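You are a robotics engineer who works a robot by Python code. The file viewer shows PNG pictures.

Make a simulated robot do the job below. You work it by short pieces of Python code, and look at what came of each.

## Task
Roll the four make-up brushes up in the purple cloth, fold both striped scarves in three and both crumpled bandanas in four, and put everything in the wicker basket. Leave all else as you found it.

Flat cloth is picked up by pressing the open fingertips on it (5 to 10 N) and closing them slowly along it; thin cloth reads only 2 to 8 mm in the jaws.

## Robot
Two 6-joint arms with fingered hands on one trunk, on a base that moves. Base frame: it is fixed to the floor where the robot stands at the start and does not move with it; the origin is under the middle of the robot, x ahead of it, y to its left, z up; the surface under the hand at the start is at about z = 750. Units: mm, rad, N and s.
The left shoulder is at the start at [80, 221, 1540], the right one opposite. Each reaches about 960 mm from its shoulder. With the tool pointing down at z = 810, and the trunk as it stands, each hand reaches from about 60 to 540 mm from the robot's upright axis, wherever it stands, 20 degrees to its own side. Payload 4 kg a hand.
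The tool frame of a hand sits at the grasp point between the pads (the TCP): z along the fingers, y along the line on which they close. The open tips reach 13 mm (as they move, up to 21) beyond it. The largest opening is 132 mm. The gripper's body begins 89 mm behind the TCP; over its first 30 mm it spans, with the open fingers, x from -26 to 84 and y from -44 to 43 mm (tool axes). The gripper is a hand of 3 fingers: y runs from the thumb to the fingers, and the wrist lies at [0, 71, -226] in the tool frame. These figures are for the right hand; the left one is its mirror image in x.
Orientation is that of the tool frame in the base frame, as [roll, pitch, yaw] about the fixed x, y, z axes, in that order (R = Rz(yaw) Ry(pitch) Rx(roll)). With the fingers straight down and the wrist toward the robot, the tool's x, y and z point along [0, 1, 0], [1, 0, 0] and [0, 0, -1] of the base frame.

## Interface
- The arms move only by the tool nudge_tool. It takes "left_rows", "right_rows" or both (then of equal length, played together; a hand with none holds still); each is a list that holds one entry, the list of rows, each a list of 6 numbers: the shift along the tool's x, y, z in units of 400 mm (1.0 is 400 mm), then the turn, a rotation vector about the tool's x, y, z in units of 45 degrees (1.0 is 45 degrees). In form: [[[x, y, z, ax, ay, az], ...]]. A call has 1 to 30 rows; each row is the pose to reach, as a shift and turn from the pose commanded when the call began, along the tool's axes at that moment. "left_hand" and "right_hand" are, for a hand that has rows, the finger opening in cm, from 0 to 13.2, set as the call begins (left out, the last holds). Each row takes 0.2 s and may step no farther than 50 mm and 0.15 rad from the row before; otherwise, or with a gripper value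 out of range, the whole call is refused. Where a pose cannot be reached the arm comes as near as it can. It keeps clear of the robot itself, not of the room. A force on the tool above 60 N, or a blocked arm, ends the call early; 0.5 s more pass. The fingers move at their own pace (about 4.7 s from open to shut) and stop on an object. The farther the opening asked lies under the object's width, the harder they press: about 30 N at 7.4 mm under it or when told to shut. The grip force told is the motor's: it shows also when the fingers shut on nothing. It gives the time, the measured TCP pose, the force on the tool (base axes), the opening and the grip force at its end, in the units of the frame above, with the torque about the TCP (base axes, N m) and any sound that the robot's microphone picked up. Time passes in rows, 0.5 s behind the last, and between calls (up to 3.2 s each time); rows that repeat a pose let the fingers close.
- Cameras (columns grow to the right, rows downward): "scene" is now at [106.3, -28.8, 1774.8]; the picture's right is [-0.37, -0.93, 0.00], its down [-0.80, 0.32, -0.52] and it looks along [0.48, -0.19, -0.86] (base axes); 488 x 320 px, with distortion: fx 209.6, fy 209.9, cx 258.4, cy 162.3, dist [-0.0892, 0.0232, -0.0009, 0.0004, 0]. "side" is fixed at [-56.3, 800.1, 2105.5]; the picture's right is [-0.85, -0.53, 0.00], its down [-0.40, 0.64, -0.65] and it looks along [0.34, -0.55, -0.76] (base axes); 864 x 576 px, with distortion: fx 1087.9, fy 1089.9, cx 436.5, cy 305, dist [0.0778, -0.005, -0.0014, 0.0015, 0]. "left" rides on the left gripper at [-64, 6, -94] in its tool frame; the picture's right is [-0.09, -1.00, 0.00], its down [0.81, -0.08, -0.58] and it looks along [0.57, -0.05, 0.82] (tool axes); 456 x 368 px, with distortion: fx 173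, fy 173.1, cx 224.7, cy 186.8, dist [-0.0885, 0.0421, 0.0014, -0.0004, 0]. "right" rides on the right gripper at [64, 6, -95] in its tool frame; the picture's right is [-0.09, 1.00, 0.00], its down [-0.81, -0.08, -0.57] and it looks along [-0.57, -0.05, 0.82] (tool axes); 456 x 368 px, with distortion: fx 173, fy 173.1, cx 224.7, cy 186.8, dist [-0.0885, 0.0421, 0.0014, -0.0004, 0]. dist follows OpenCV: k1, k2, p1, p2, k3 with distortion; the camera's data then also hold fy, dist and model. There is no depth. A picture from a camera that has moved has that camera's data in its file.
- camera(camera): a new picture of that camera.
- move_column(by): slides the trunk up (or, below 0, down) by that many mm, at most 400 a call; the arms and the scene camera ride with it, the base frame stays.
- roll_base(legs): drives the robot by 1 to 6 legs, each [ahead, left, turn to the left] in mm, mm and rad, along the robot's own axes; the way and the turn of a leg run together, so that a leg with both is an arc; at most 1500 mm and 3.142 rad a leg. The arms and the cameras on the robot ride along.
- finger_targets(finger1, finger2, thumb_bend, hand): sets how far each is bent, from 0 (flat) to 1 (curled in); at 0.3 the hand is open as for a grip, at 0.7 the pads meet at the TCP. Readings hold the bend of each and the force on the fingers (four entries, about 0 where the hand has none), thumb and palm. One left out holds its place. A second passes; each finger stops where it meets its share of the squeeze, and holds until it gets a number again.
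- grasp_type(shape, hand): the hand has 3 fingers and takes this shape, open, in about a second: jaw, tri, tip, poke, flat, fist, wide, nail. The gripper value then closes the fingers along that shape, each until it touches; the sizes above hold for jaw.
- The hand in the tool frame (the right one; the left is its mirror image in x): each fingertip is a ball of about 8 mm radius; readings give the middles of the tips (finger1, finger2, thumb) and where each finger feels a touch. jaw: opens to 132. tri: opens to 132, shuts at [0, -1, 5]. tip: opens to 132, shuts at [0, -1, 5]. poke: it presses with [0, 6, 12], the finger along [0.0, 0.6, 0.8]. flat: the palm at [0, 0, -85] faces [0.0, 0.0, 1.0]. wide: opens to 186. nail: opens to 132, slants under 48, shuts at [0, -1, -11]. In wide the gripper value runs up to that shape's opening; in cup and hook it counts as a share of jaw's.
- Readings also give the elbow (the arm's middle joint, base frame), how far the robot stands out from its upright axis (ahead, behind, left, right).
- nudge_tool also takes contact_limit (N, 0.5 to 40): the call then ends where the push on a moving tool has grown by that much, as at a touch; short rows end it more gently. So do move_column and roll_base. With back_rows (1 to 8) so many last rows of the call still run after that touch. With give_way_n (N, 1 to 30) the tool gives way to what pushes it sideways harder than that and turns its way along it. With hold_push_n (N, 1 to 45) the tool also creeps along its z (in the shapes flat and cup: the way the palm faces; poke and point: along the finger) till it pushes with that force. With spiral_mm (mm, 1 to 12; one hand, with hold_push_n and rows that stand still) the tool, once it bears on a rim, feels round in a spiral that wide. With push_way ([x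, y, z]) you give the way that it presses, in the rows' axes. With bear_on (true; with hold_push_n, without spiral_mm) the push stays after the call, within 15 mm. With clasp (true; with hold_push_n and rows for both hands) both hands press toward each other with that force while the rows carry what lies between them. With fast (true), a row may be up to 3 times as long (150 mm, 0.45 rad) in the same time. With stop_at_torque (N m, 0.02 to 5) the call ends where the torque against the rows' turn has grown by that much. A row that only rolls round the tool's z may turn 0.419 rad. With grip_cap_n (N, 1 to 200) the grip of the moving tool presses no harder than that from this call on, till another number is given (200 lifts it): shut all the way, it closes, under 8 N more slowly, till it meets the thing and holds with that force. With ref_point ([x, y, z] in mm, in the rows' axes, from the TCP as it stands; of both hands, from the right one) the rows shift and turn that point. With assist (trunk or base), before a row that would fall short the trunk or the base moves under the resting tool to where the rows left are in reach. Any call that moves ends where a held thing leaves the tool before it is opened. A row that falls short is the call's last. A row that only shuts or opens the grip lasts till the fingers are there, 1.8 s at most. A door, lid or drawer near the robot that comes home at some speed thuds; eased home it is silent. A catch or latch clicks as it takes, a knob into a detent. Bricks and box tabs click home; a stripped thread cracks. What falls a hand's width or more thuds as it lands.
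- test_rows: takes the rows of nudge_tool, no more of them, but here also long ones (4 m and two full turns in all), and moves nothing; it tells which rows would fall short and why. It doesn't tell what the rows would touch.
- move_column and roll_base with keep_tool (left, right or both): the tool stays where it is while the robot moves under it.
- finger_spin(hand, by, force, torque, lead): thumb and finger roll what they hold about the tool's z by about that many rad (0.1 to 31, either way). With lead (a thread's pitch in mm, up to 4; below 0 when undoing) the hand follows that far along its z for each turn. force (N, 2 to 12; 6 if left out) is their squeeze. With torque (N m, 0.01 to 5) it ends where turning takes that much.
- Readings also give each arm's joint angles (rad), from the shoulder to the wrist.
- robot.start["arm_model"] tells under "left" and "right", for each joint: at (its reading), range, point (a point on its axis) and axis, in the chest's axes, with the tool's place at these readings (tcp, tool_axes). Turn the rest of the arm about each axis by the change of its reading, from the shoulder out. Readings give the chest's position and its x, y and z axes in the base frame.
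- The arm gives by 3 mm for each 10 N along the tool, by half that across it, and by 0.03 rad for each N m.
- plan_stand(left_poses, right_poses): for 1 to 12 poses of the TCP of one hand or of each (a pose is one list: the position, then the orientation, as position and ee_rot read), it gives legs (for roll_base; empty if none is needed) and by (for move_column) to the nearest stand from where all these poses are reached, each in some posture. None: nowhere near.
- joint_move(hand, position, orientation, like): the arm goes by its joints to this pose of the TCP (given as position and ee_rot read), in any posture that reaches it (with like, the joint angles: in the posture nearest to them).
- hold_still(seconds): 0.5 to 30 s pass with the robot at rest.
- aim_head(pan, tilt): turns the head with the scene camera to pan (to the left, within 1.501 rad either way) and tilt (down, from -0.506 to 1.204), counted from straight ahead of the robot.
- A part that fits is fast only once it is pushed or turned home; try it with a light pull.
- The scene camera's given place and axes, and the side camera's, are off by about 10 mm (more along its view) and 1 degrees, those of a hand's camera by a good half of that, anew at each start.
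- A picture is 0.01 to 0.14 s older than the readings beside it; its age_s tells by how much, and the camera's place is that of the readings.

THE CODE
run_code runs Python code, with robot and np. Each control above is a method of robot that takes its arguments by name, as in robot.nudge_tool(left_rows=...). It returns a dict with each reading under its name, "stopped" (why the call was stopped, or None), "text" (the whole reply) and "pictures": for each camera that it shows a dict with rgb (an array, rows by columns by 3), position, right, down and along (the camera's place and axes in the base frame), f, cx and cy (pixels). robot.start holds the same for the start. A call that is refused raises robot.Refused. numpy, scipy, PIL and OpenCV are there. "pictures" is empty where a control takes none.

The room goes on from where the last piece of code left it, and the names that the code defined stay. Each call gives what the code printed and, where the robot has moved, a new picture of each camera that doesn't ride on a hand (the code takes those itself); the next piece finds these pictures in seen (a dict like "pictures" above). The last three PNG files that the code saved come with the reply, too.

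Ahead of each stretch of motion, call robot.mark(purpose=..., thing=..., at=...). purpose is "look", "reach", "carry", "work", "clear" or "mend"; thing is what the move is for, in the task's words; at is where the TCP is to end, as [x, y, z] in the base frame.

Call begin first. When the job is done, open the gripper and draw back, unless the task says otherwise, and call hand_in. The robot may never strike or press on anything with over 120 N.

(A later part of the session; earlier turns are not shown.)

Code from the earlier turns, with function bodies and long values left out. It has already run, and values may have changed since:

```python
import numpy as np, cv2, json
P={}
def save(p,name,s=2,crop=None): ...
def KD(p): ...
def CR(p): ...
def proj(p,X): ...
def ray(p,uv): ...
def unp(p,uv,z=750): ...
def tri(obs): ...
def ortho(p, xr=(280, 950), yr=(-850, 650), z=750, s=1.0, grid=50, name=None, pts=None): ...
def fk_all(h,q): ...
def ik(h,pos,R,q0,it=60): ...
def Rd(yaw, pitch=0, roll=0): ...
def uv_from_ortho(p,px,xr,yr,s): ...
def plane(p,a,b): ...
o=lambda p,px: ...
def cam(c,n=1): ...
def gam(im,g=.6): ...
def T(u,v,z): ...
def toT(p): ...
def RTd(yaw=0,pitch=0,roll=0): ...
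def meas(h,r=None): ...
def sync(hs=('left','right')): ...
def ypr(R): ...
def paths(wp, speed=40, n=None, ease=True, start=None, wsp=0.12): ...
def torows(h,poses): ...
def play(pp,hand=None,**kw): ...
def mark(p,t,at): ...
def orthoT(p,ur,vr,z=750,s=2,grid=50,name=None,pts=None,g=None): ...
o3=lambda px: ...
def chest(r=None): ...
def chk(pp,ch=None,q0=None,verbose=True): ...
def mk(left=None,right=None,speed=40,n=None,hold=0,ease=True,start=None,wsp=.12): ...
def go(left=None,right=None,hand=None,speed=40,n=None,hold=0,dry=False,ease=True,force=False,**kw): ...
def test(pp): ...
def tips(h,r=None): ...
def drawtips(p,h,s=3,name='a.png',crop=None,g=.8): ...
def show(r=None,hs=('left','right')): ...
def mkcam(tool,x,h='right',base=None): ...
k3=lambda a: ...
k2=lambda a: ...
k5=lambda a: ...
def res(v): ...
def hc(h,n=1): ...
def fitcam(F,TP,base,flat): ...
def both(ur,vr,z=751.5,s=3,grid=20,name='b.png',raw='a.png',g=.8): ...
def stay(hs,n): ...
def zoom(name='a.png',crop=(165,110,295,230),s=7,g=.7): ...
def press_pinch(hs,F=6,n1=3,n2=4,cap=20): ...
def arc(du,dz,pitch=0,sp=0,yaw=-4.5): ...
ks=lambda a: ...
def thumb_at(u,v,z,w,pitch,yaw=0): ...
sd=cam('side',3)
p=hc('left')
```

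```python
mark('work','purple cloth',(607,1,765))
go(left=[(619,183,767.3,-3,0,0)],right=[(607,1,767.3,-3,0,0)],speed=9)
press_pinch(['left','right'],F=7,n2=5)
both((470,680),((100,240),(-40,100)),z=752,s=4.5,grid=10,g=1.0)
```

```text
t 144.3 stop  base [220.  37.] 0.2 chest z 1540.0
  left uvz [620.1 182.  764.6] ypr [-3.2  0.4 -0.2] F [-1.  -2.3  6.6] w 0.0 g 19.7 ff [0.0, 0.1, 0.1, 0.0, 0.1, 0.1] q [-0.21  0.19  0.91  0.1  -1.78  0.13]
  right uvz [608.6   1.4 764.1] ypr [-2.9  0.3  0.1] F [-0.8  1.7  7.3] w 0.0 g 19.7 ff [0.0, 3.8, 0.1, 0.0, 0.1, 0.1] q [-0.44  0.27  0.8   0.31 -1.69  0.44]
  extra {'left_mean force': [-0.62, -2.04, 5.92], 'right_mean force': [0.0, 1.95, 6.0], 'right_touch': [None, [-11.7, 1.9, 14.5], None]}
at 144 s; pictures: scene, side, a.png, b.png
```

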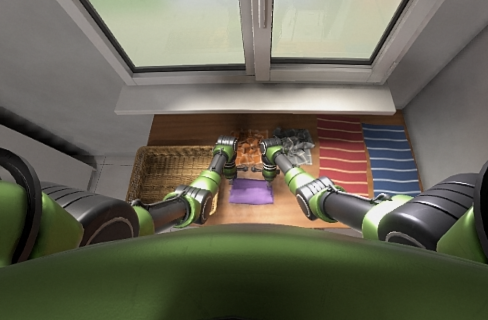

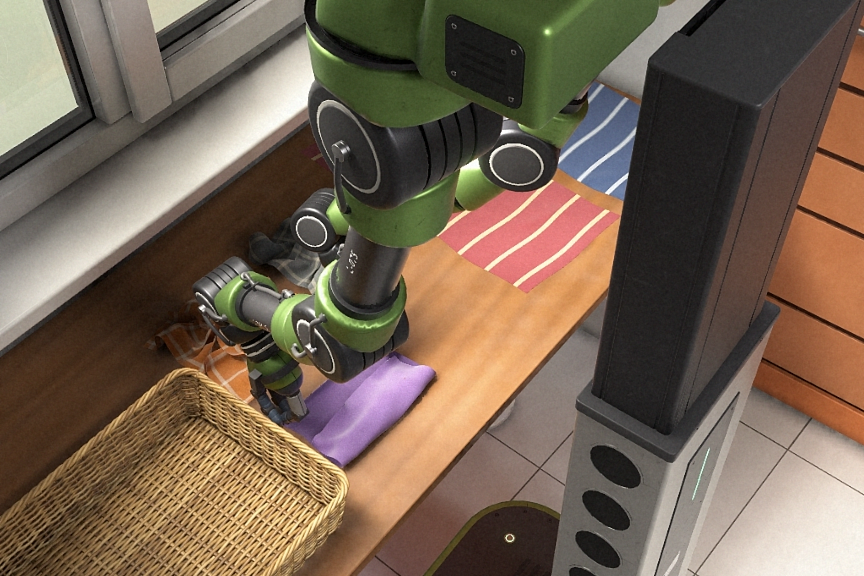

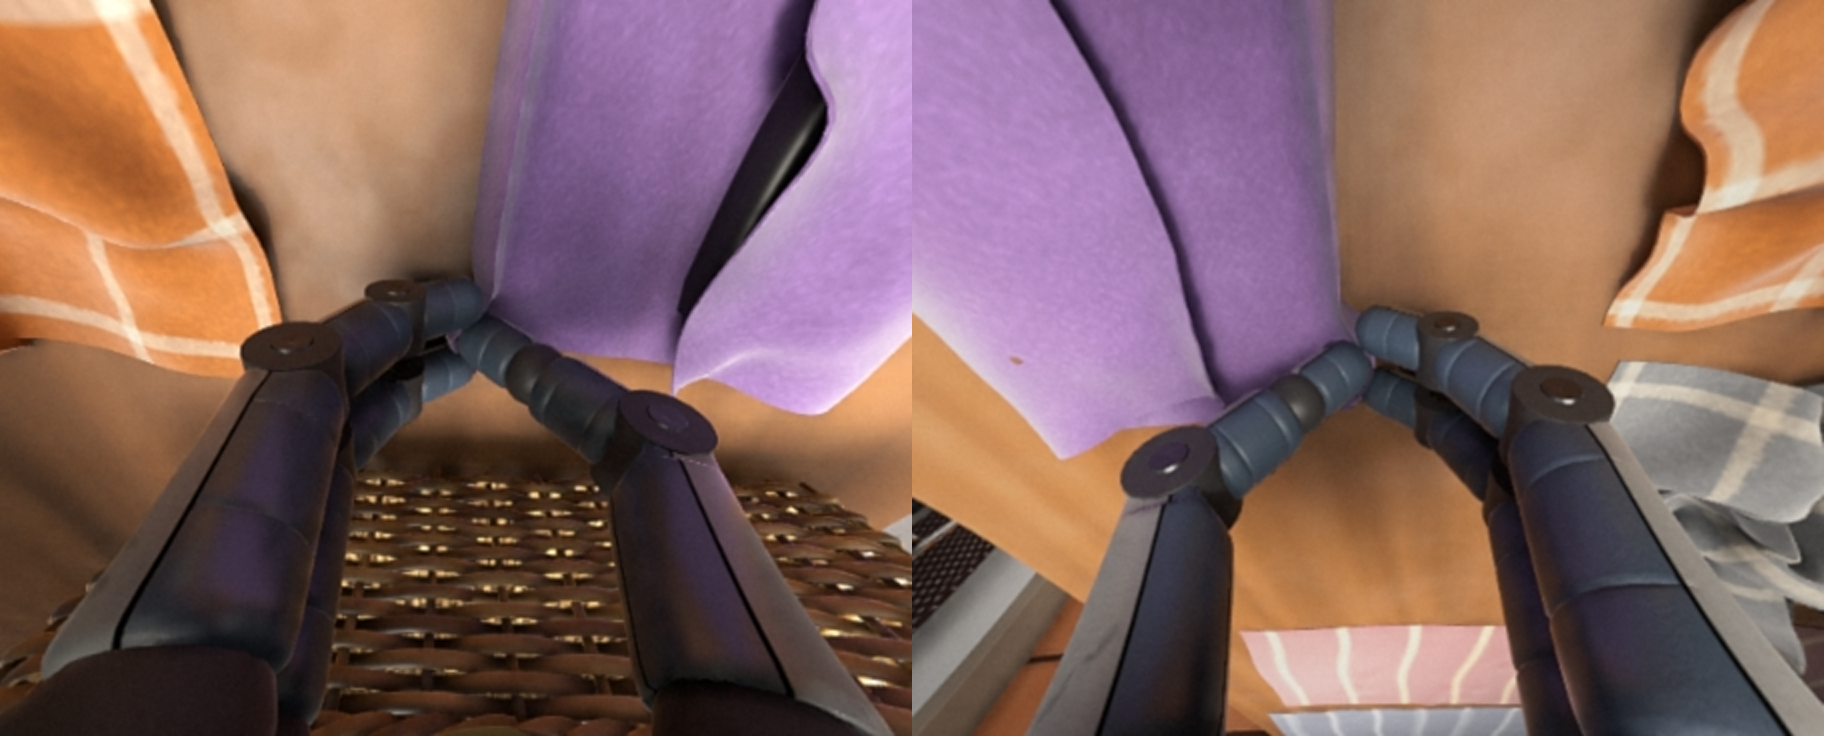

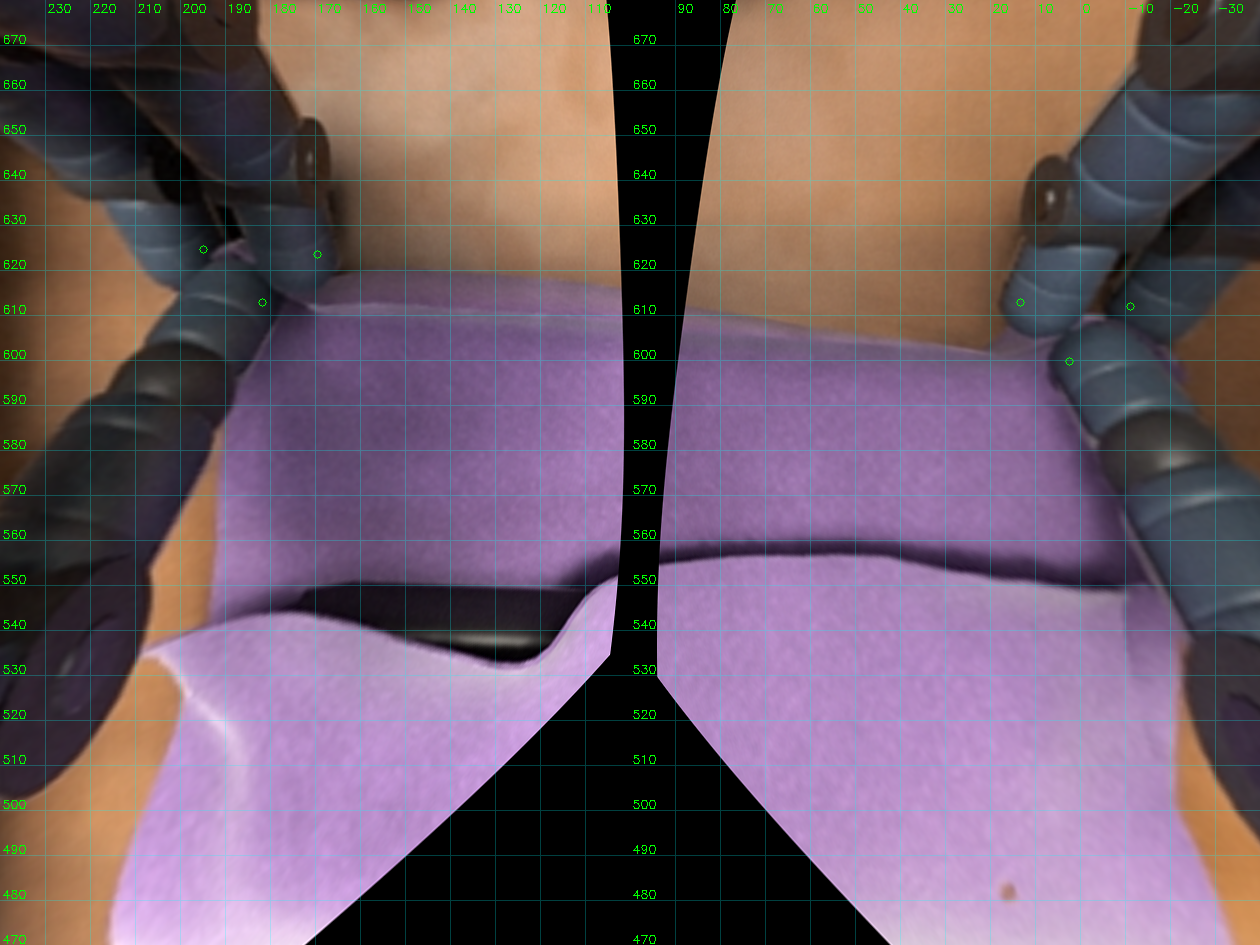

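```python
fL,fR=551,543
W=[(60,26,0),(40,52,8),(8,65,18),(-22,59,28),(-42,47,37)]
def tipat(u,v,z,yaw,pitch):
    R=Rd(yaw,pitch);p=np.array([u,v,z])-R@np.array([0,0,5.]);return (*p,yaw,pitch,0)
Lw=[tipat(fL+a*1.04,182,751+b*1.03,-3,p_) for a,b,p_ in W];Rw=[tipat(fR+a,2,751+b,-3,p_) for a,b,p_ in W]
pp=go(left=Lw,right=Rw,speed=16,dry=True);r=test(pp)
if 'short' not in r['text']:
    mark('work','purple cloth',Rw[-1]);play(pp);show()
    both((440,600),((100,240),(-40,100)),z=778,s=4.5,grid=10,g=1.0)
```

```text
chk left 11 rows; bad [] margin(rad,joint,row) (0.13, 5.0, 3.0) maxdq 0.17
 chk right 11 rows; bad [] margin(rad,joint,row) (0.22, 5.0, 3.0) maxdq 0.18
test 11 rows: ['every row is in reach']
t 147.1 stop  base [220.  37.] 0.2 chest z 1540.0
  left uvz [503.8 182.3 803.6] ypr [-2.7 37.   0.6] F [-1.  -2.7  2.5] w 0.0 g 19.3 ff [0.0, 0.0, 0.0, 0.0, 0.0, 0.0] q [-0.59 -0.51  1.68 -0.   -1.24  0.55]
  right uvz [497.3   2.6 802.8] ypr [-3.1 36.9 -0.1] F [1.8 3.3 2.2] w 0.0 g 19.4 ff [0.0, 0.0, 0.0, 0.0, 0.0, 0.0] q [-0.99 -0.35  1.59  0.07 -1.24  1.02]
at 147 s; pictures: scene, side, a.png, b.png
```

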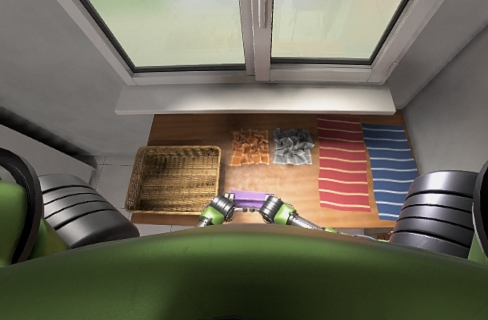

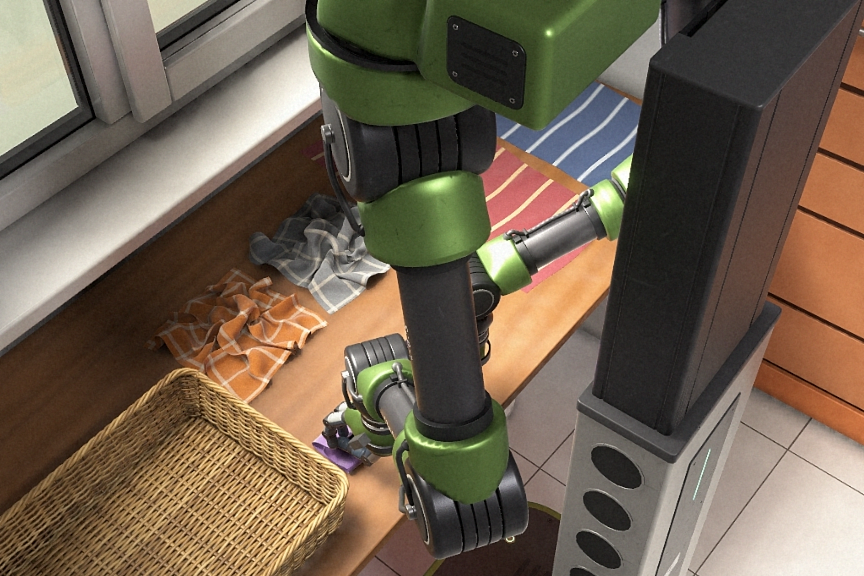

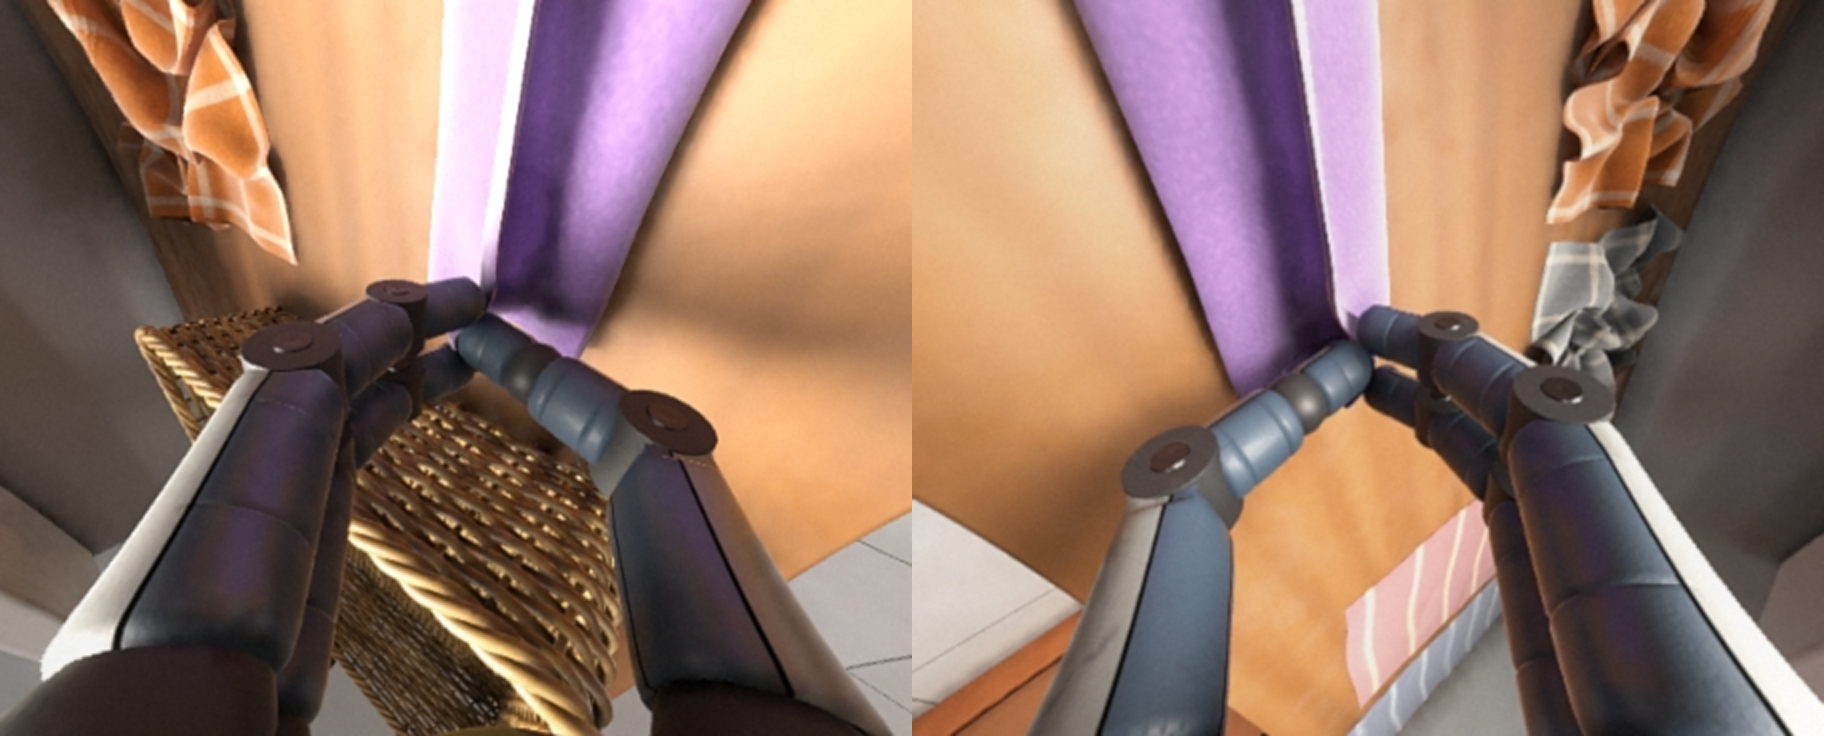

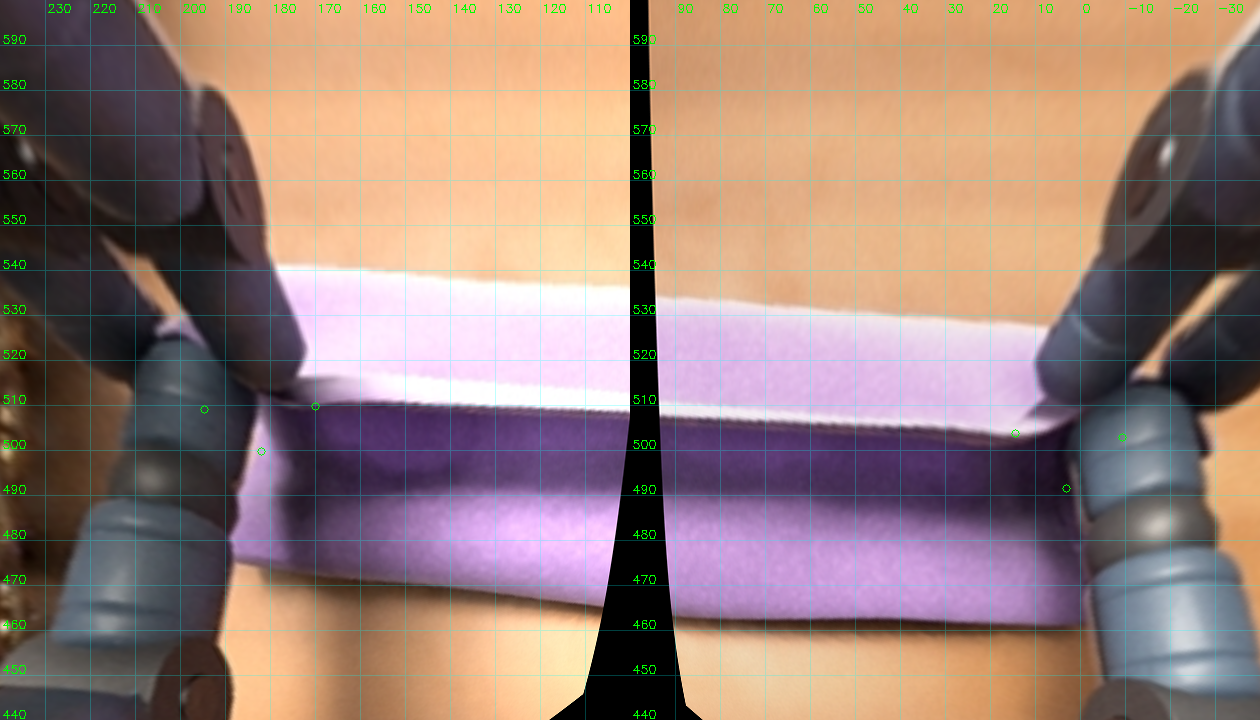

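```python
sync()
W=[(-52,40,42),(-59,33,46)]
Lw=[tipat(fL+a*1.05,181,751+b,-3,p_) for a,b,p_ in W];Rw=[tipat(fR+a,3.5,751+b,-3,p_) for a,b,p_ in W]
go(left=Lw,right=Rw,speed=9);show()
both((440,600),((100,240),(-40,100)),z=770,s=4.5,grid=10,g=1.0)
sd=cam('side',3);save(gam(sd['rgb'],.8),'c.png',10,(290,400,400,490))
```

```text
t 149.3 stop  base [220.  37.] 0.2 chest z 1540.0
  left uvz [484.4 180.7 787.5] ypr [-3.2 45.8  0. ] F [-1.2 -1.5  3.2] w 0.0 g 20.0 ff [0.0, 0.0, 0.0, 0.0, 0.1, 0.0] q [-0.85 -0.56  1.6  -0.12 -1.    0.87]
  right uvz [479.6   2.6 787.3] ypr [-3.  46.1  0.1] F [1.5 2.  2.4] w 0.0 g 20.0 ff [0.1, 0.0, 0.0, 0.0, 0.0, 0.0] q [-1.22 -0.37  1.49 -0.1  -1.06  1.31]
at 149 s; pictures: scene, side, a.png, b.png, c.png
```

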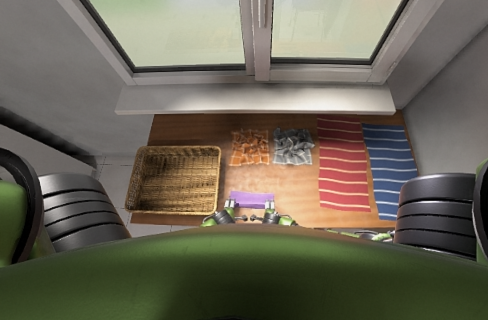

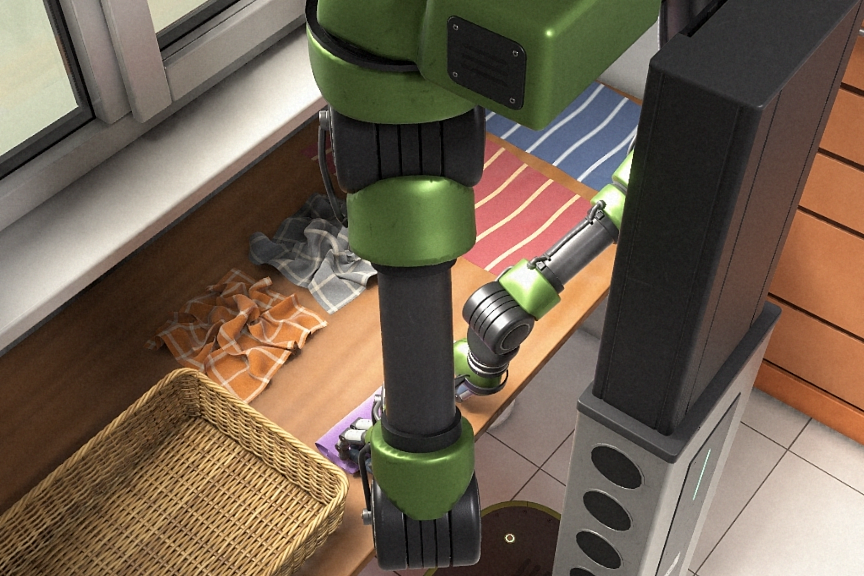

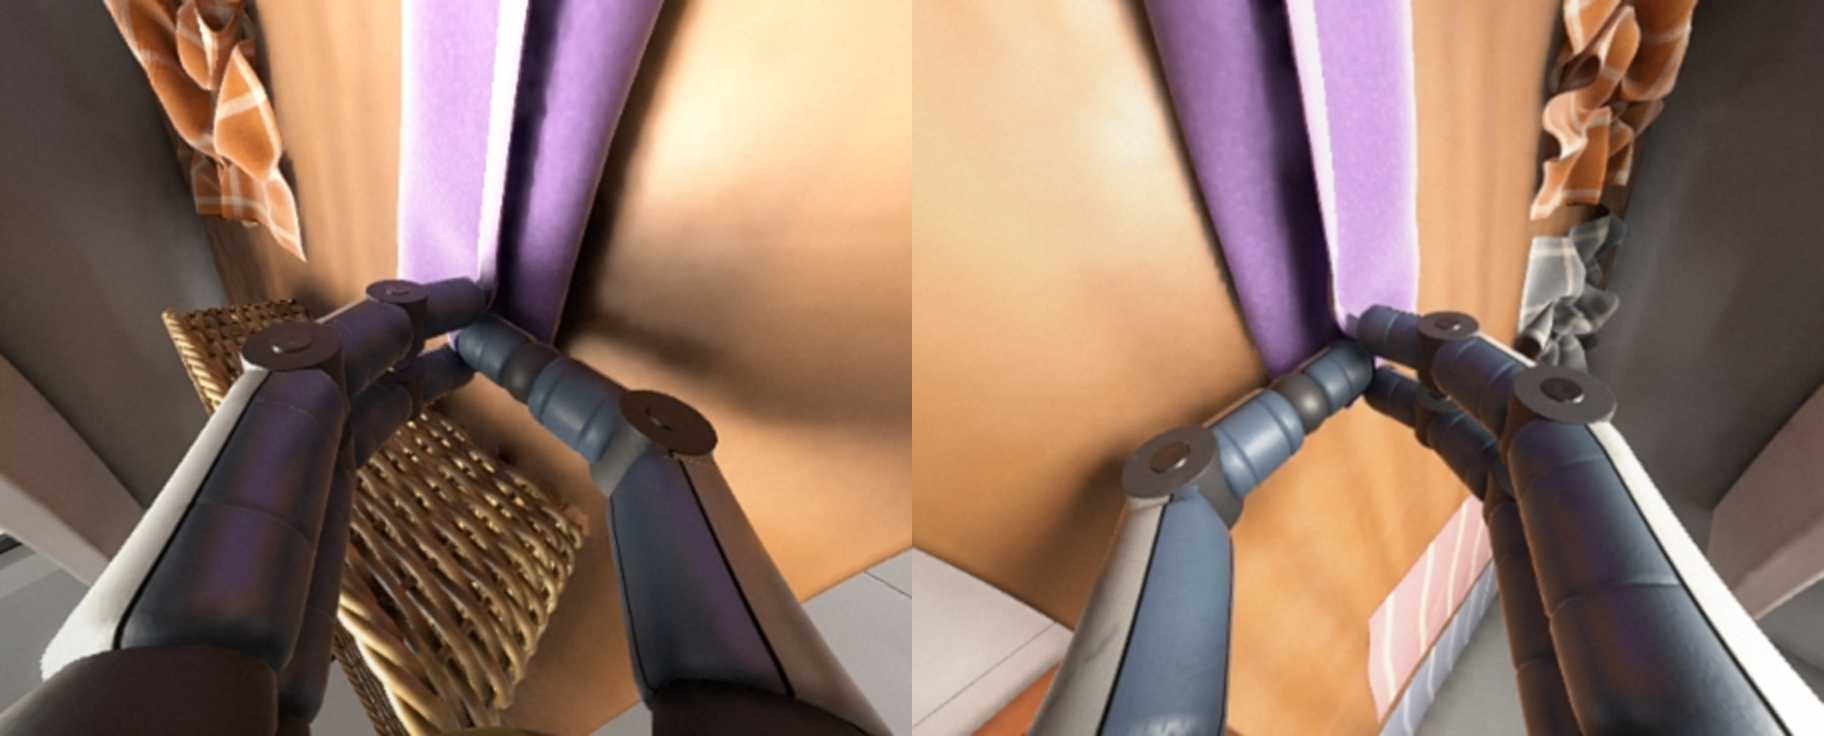

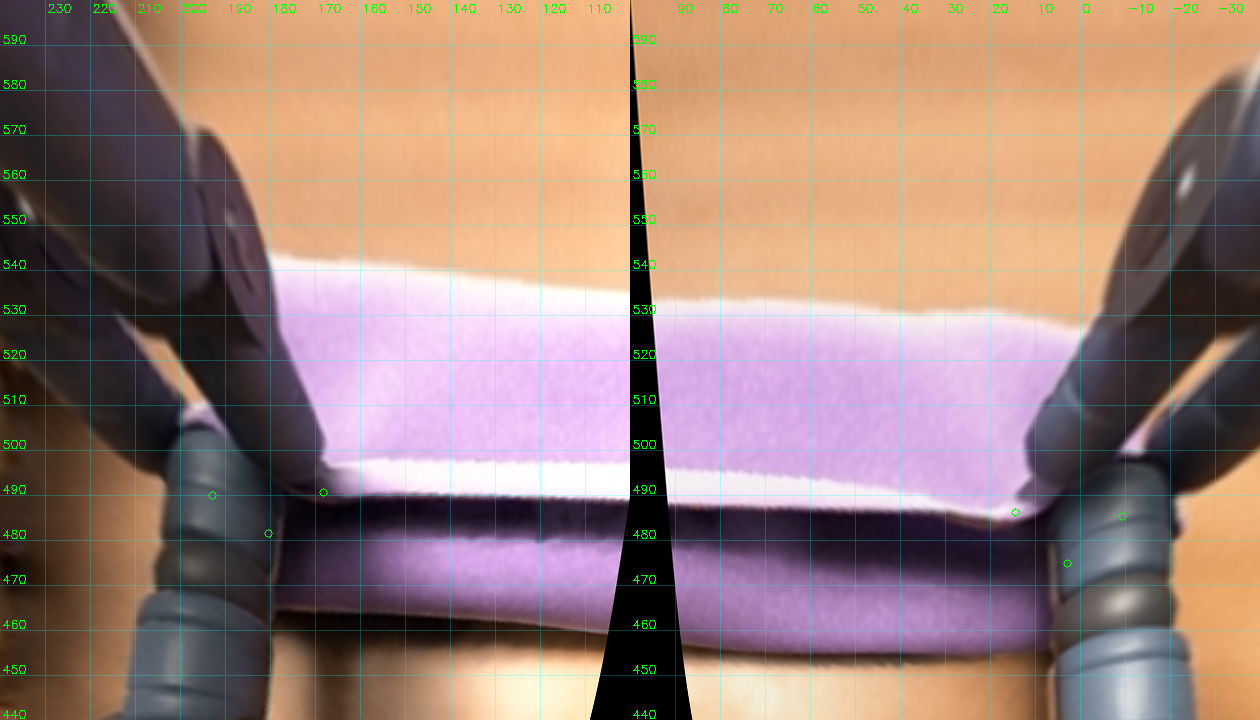

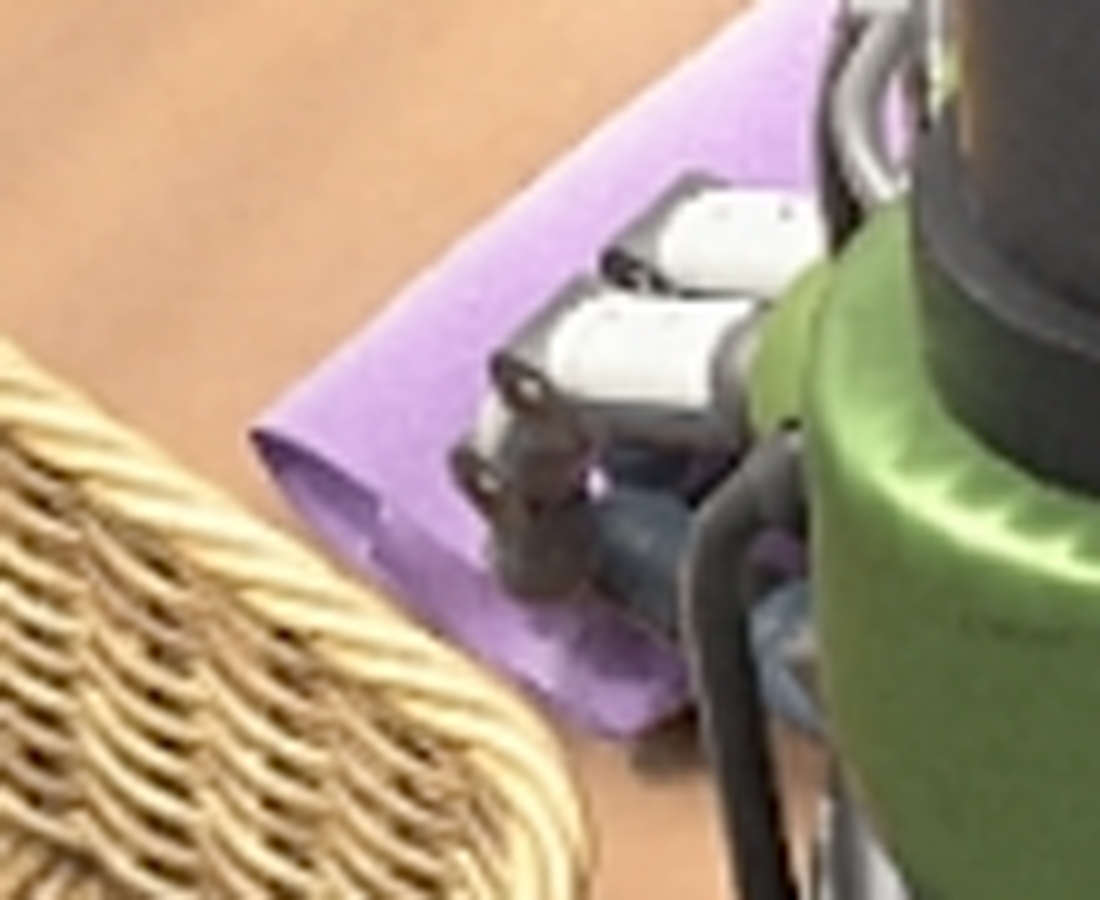

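```python
ks=lambda a:(290+a[0]/10-.5,400+a[1]/10-.5)
for nm,a in (('front top',(250,432)),('front low',(330,530)),('rear',(630,738)),('front r',(760,0))):
    print(nm,[toT(unp(sd,ks(a),z)[0]).round()[:2] for z in (752,760,770,780)])
def line2(p1,a,p2,b,ys):
    n1,d1=plane(p1,*a);n2,d2=plane(p2,*b)
    for y in ys:
        xz=np.linalg.solve(np.array([n1[[0,2]],n2[[0,2]]]),[d1-n1[1]*y,d2-n2[1]*y]);print(toT([xz[0],y,xz[1]]).round(1))
line2(sd,(ks((260,425)),ks((740,15))),P['left'],(k2((398,270)),k2((403,20))),(60,120))
sc=cam('scene',4);orthoT(sc,(420,620),(-60,260),z=765,s=4,grid=10,name='a.png')
```

```text
front top [array([556., 187.]), array([552., 191.]), array([547., 195.]), array([542., 200.])]
front low [array([535., 193.]), array([531., 197.]), array([526., 201.]), array([521., 205.])]
rear [array([477., 193.]), array([473., 197.]), array([469., 201.]), array([464., 206.])]
front r [array([546.,  81.]), array([542.,  86.]), array([537.,  91.]), array([532.,  96.])]
[541.8 112.8 765.4]
[546.4 173.6 766.6]
at 149 s; pictures: a.png
```

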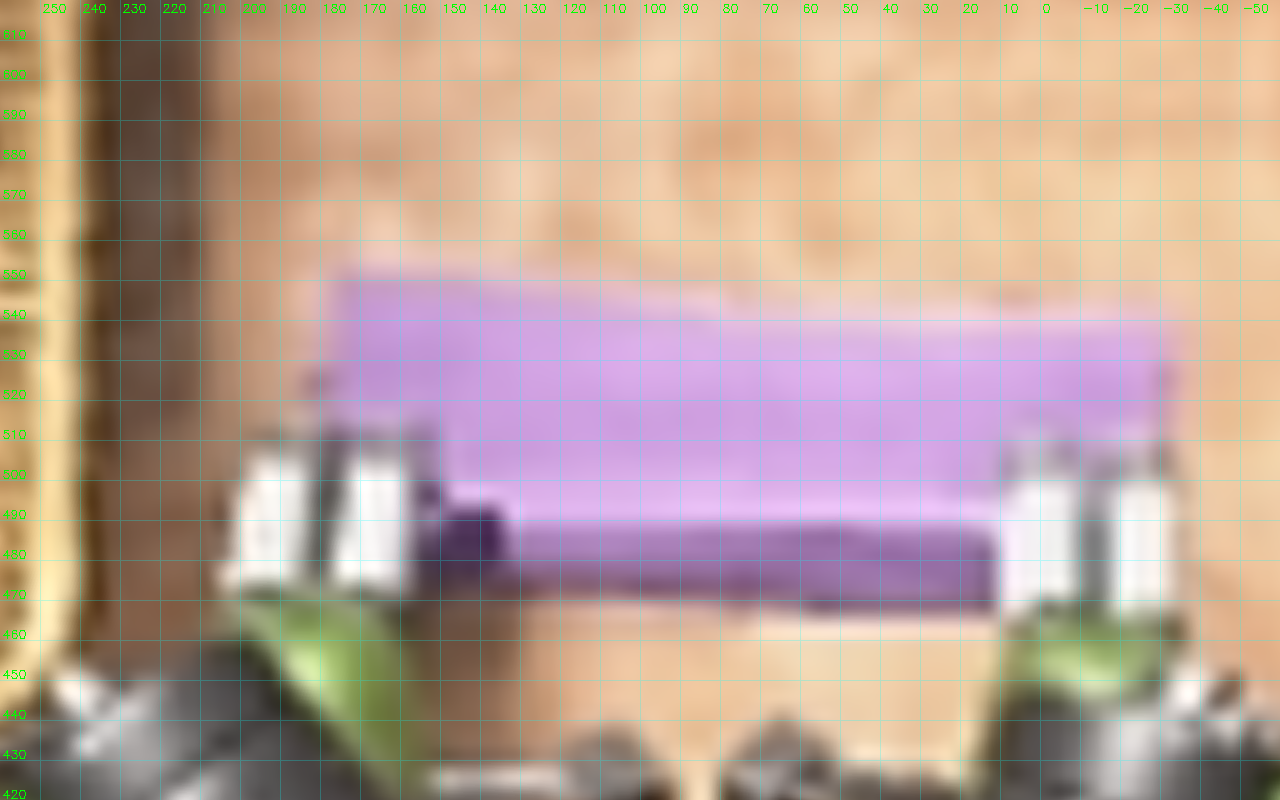

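```python
go(left=[tipat(485,180.5,778,-3,44)],right=[tipat(480,3.5,778,-3,44)],speed=6)
mark('clear','purple cloth',(470,0,830))
go(left=[tipat(483,180.5,778,-3,44)],right=[tipat(478,3.5,778,-3,44)],n=2,hand={'left':18,'right':18})
go(left=[tipat(470,182,780,-3,40),tipat(455,190,800,-3,30),tipat(450,200,850,-3,20)],right=[tipat(465,2,780,-3,40),tipat(455,0,800,-3,30),tipat(470,0,825,-3,12)],speed=25,hand={'left':26,'right':60});show()
both((440,600),((100,240),(-40,100)),z=765,s=4.5,grid=10,g=1.2)
sd=cam('side',4);save(gam(sd['rgb'],.8),'c.png',9,(290,350,450,490))
```

```text
t 154.2 stop  base [220.  37.] 0.2 chest z 1539.9
  left uvz [447.7 200.6 854.7] ypr [-3.5 20.1 -0. ] F [-0.8 -0.4  0.8] w 24.6 g 0.0 ff [0.1, 0.0, 0.0, 0.1, 0.1, 0.1] q [-0.44 -0.58  1.92  0.11 -1.68  0.37]
  right uvz [ 4.682e+02 -5.000e-01  8.296e+02] ypr [-2.7 12.   0. ] F [-1.  -0.3  0.2] w 60.1 g 0.0 ff [0.1, 0.1, 0.0, 0.0, 0.0, 0.0] q [-0.75 -0.28  1.66  0.35 -1.71  0.79]
at 154 s; pictures: scene, side, a.png, b.png, c.png
```

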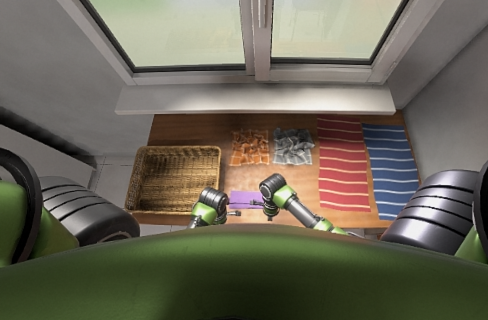

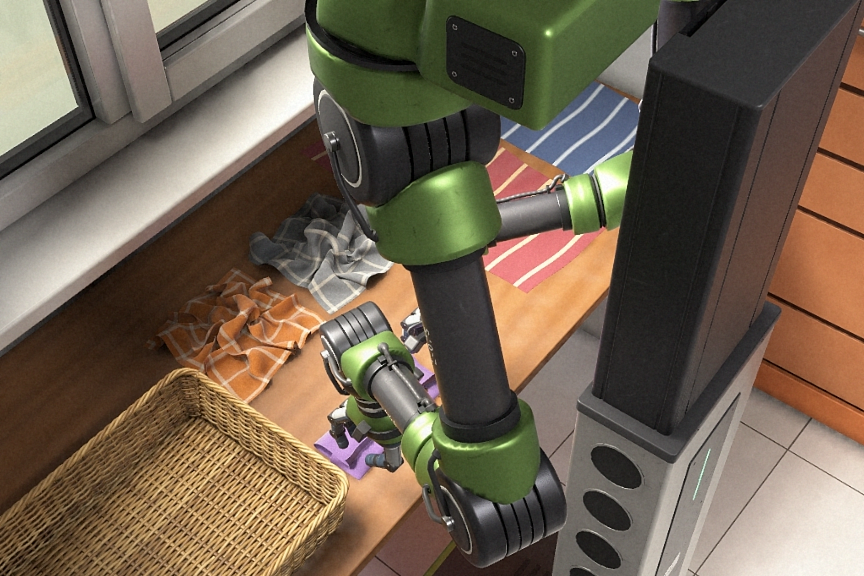

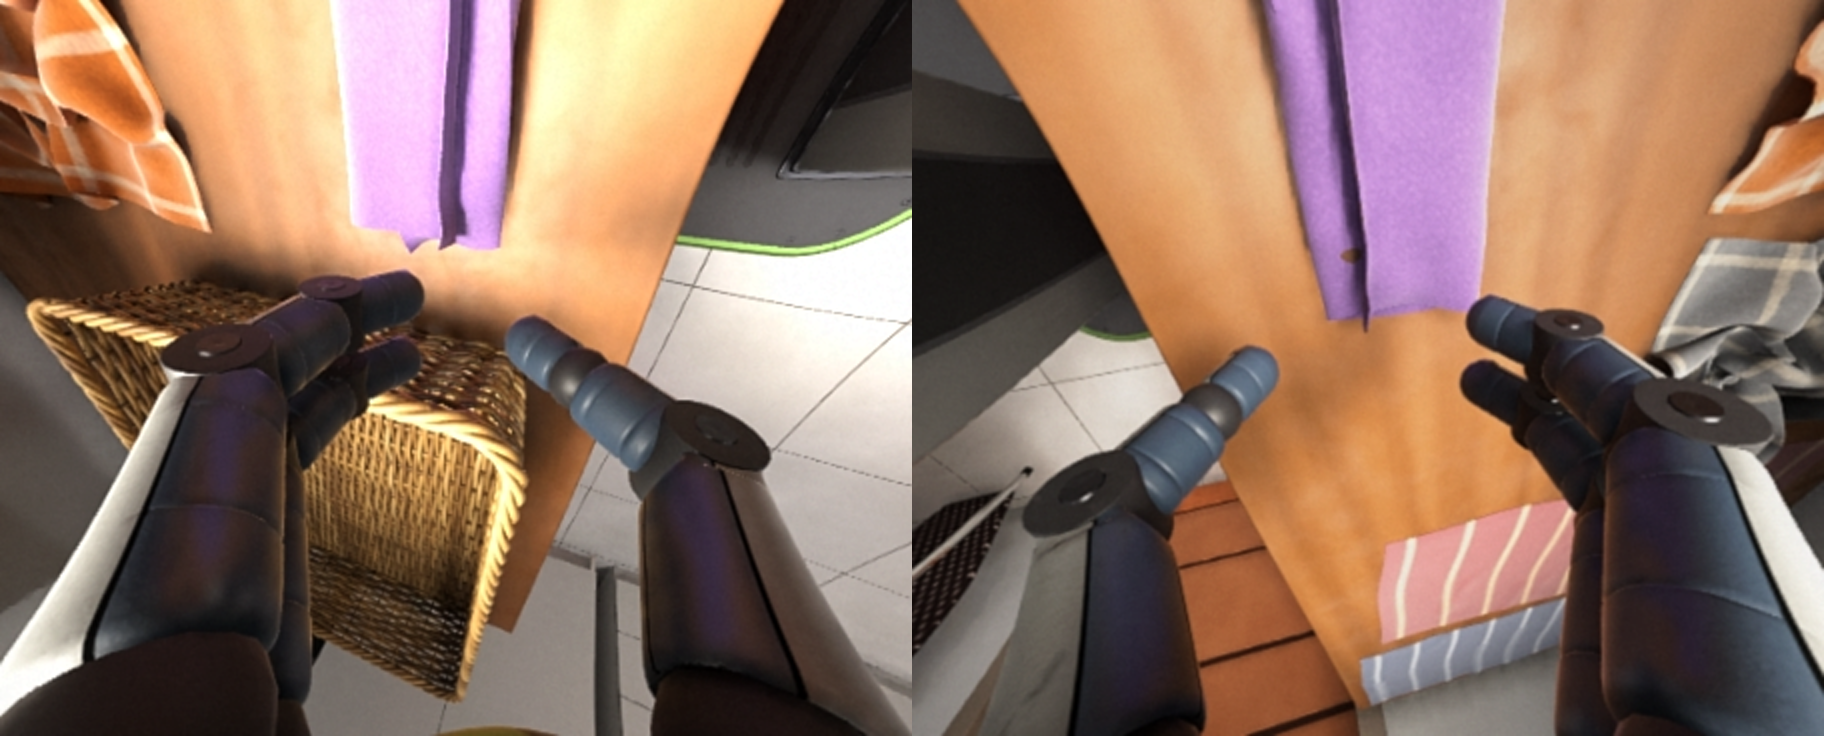

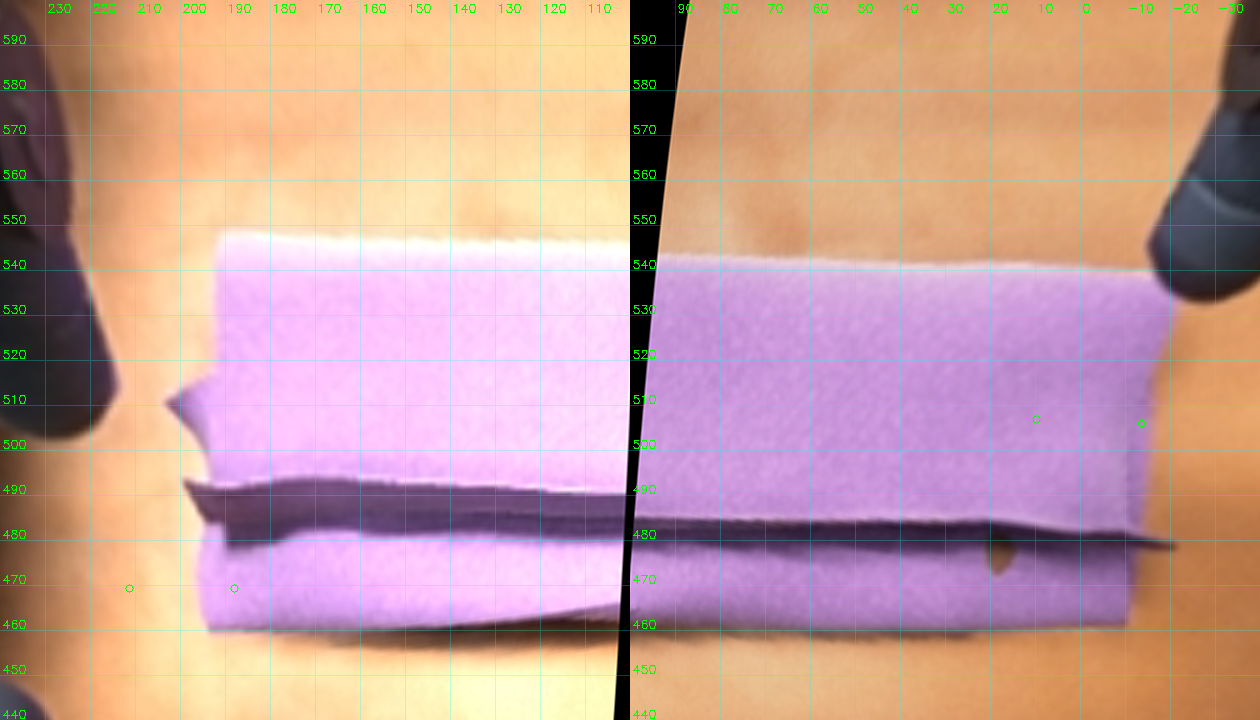

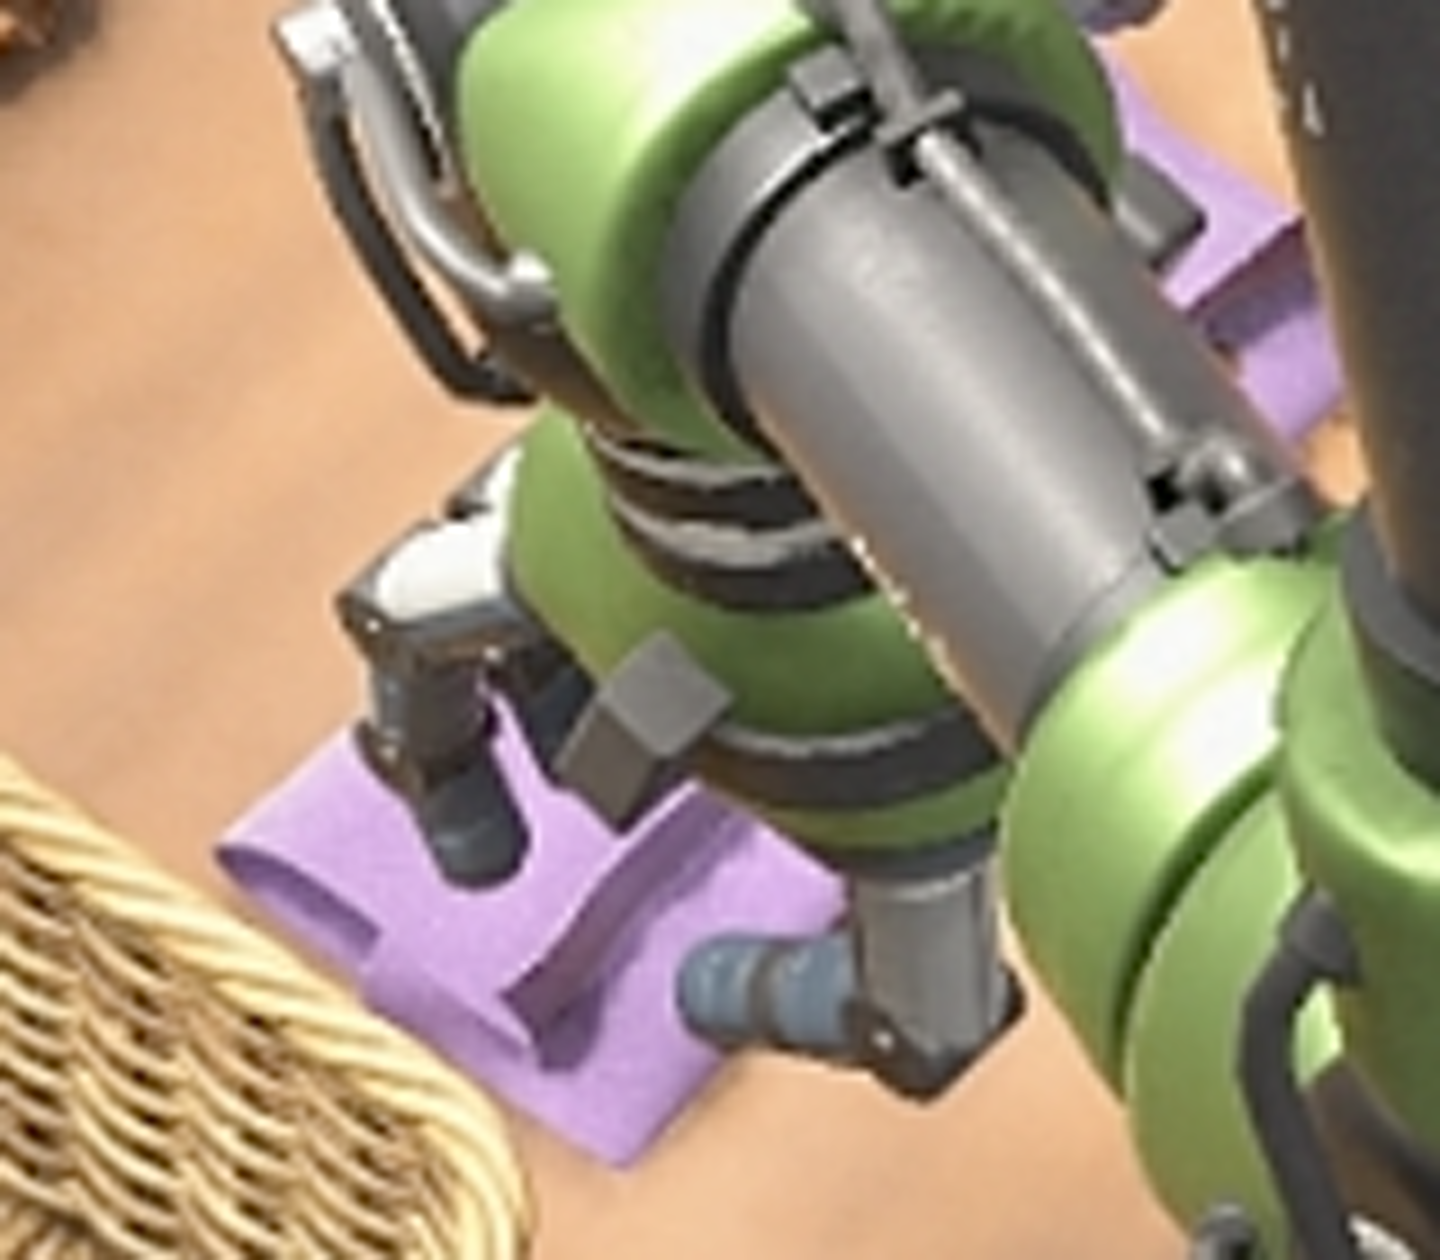

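```python
k9=lambda a:(290+a[0]/9-.5,350+a[1]/9-.5)
for nm,a,b in (('hem corner L',(503,995),(442,249)),('hem foot L',(535,1035),(455,240)),('inner corner L',(362,975),(411,252)),('rear L',(620,1165),(500,247)),('front L',(217,852),(354,227))):
    X,e=tri([(sd,k9(a)),(P['left'],k2(b))]);print(nm,toT(X).round(1),np.round(e,1).tolist())
X,e=tri([(sd,k9((1303,222))),(P['right'],k2((1366-912,331)))]);print('hem corner R',toT(X).round(1),e)
zoom('a.png',(140,60,320,190),5,g=1.4)
```

```text
hem corner L [486.5 194.7 779. ] [[0.4, 0.3], [-0.7, 0.1]]
hem foot L [483.1 192.3 768. ] [[0.2, 0.1], [-0.3, 0.0]]
inner corner L [510.  201.6 769.4] [[1.0, 1.0], [-1.8, -0.0]]
rear L [462.1 196.5 754.8] [[0.5, 0.2], [-0.8, 0.2]]
front L [550.6 193.8 760.1] [[0.2, 0.3], [-0.4, -0.1]]
hem corner R [476.   -4.5 787. ] [array([ 1.8, -2. ]), array([-0.1, -4.9])]
at 154 s; pictures: a.png
```

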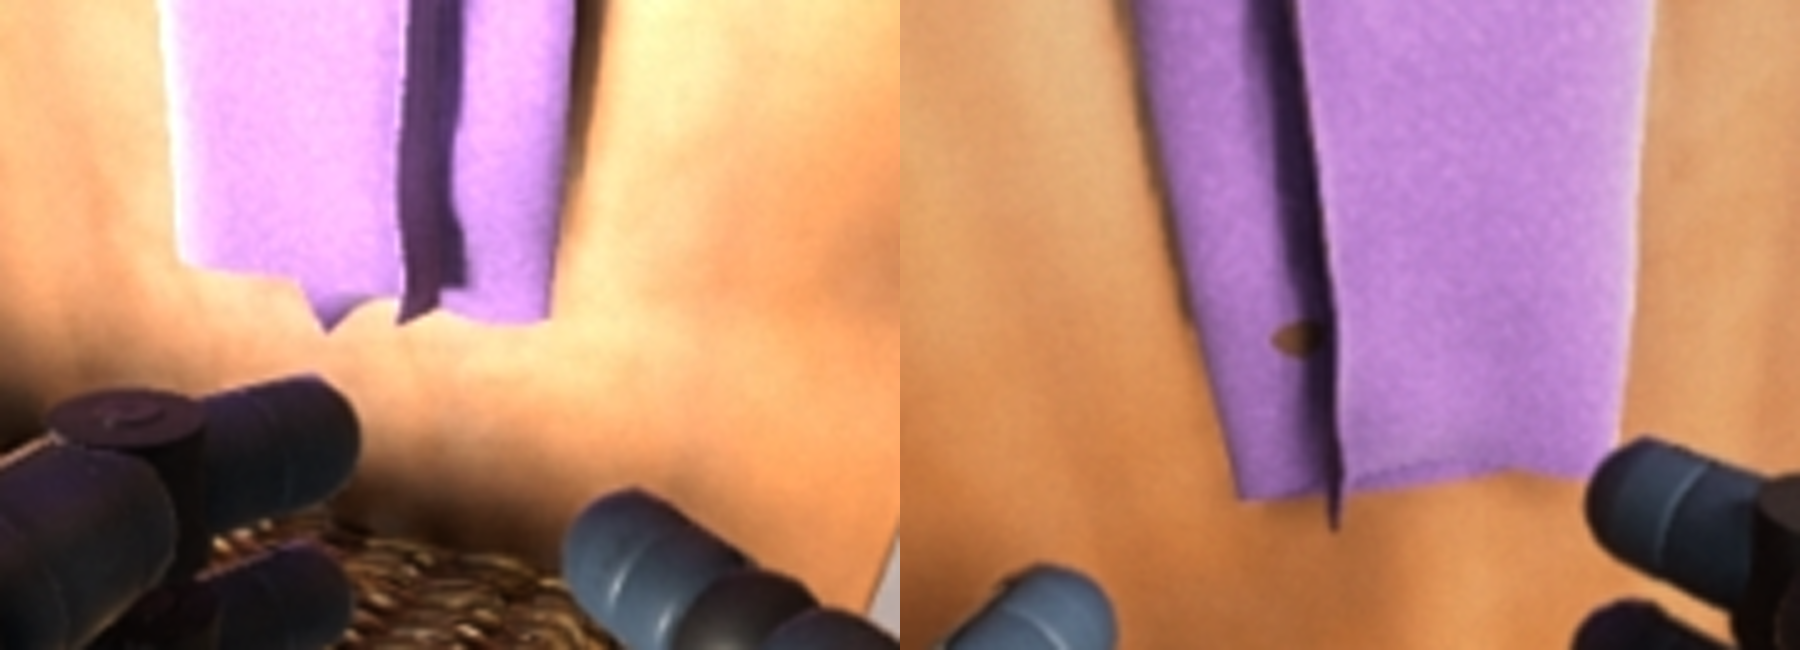

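```python
import inspect
sync()
show()
```

```text
t 154.2 stop  base [220.  37.] 0.2 chest z 1539.9
  left uvz [447.7 200.6 854.7] ypr [-3.5 20.1 -0. ] F [-0.8 -0.4  0.8] w 24.6 g 0.0 ff [0.1, 0.0, 0.0, 0.1, 0.1, 0.1] q [-0.44 -0.58  1.92  0.11 -1.68  0.37]
  right uvz [ 4.682e+02 -5.000e-01  8.296e+02] ypr [-2.7 12.   0. ] F [-1.  -0.3  0.2] w 60.1 g 0.0 ff [0.1, 0.1, 0.0, 0.0, 0.0, 0.0] q [-0.75 -0.28  1.66  0.35 -1.71  0.79]
at 154 s; pictures: none, as the robot has not moved
```

```python
both((400,640),((80,260),(-80,100)),z=765,s=3)
sd=cam('side',4);sc=cam('scene',4)
save(sd['rgb'],'c.png',2)
```

```text
at 154 s; pictures: a.png, b.png, c.png
```

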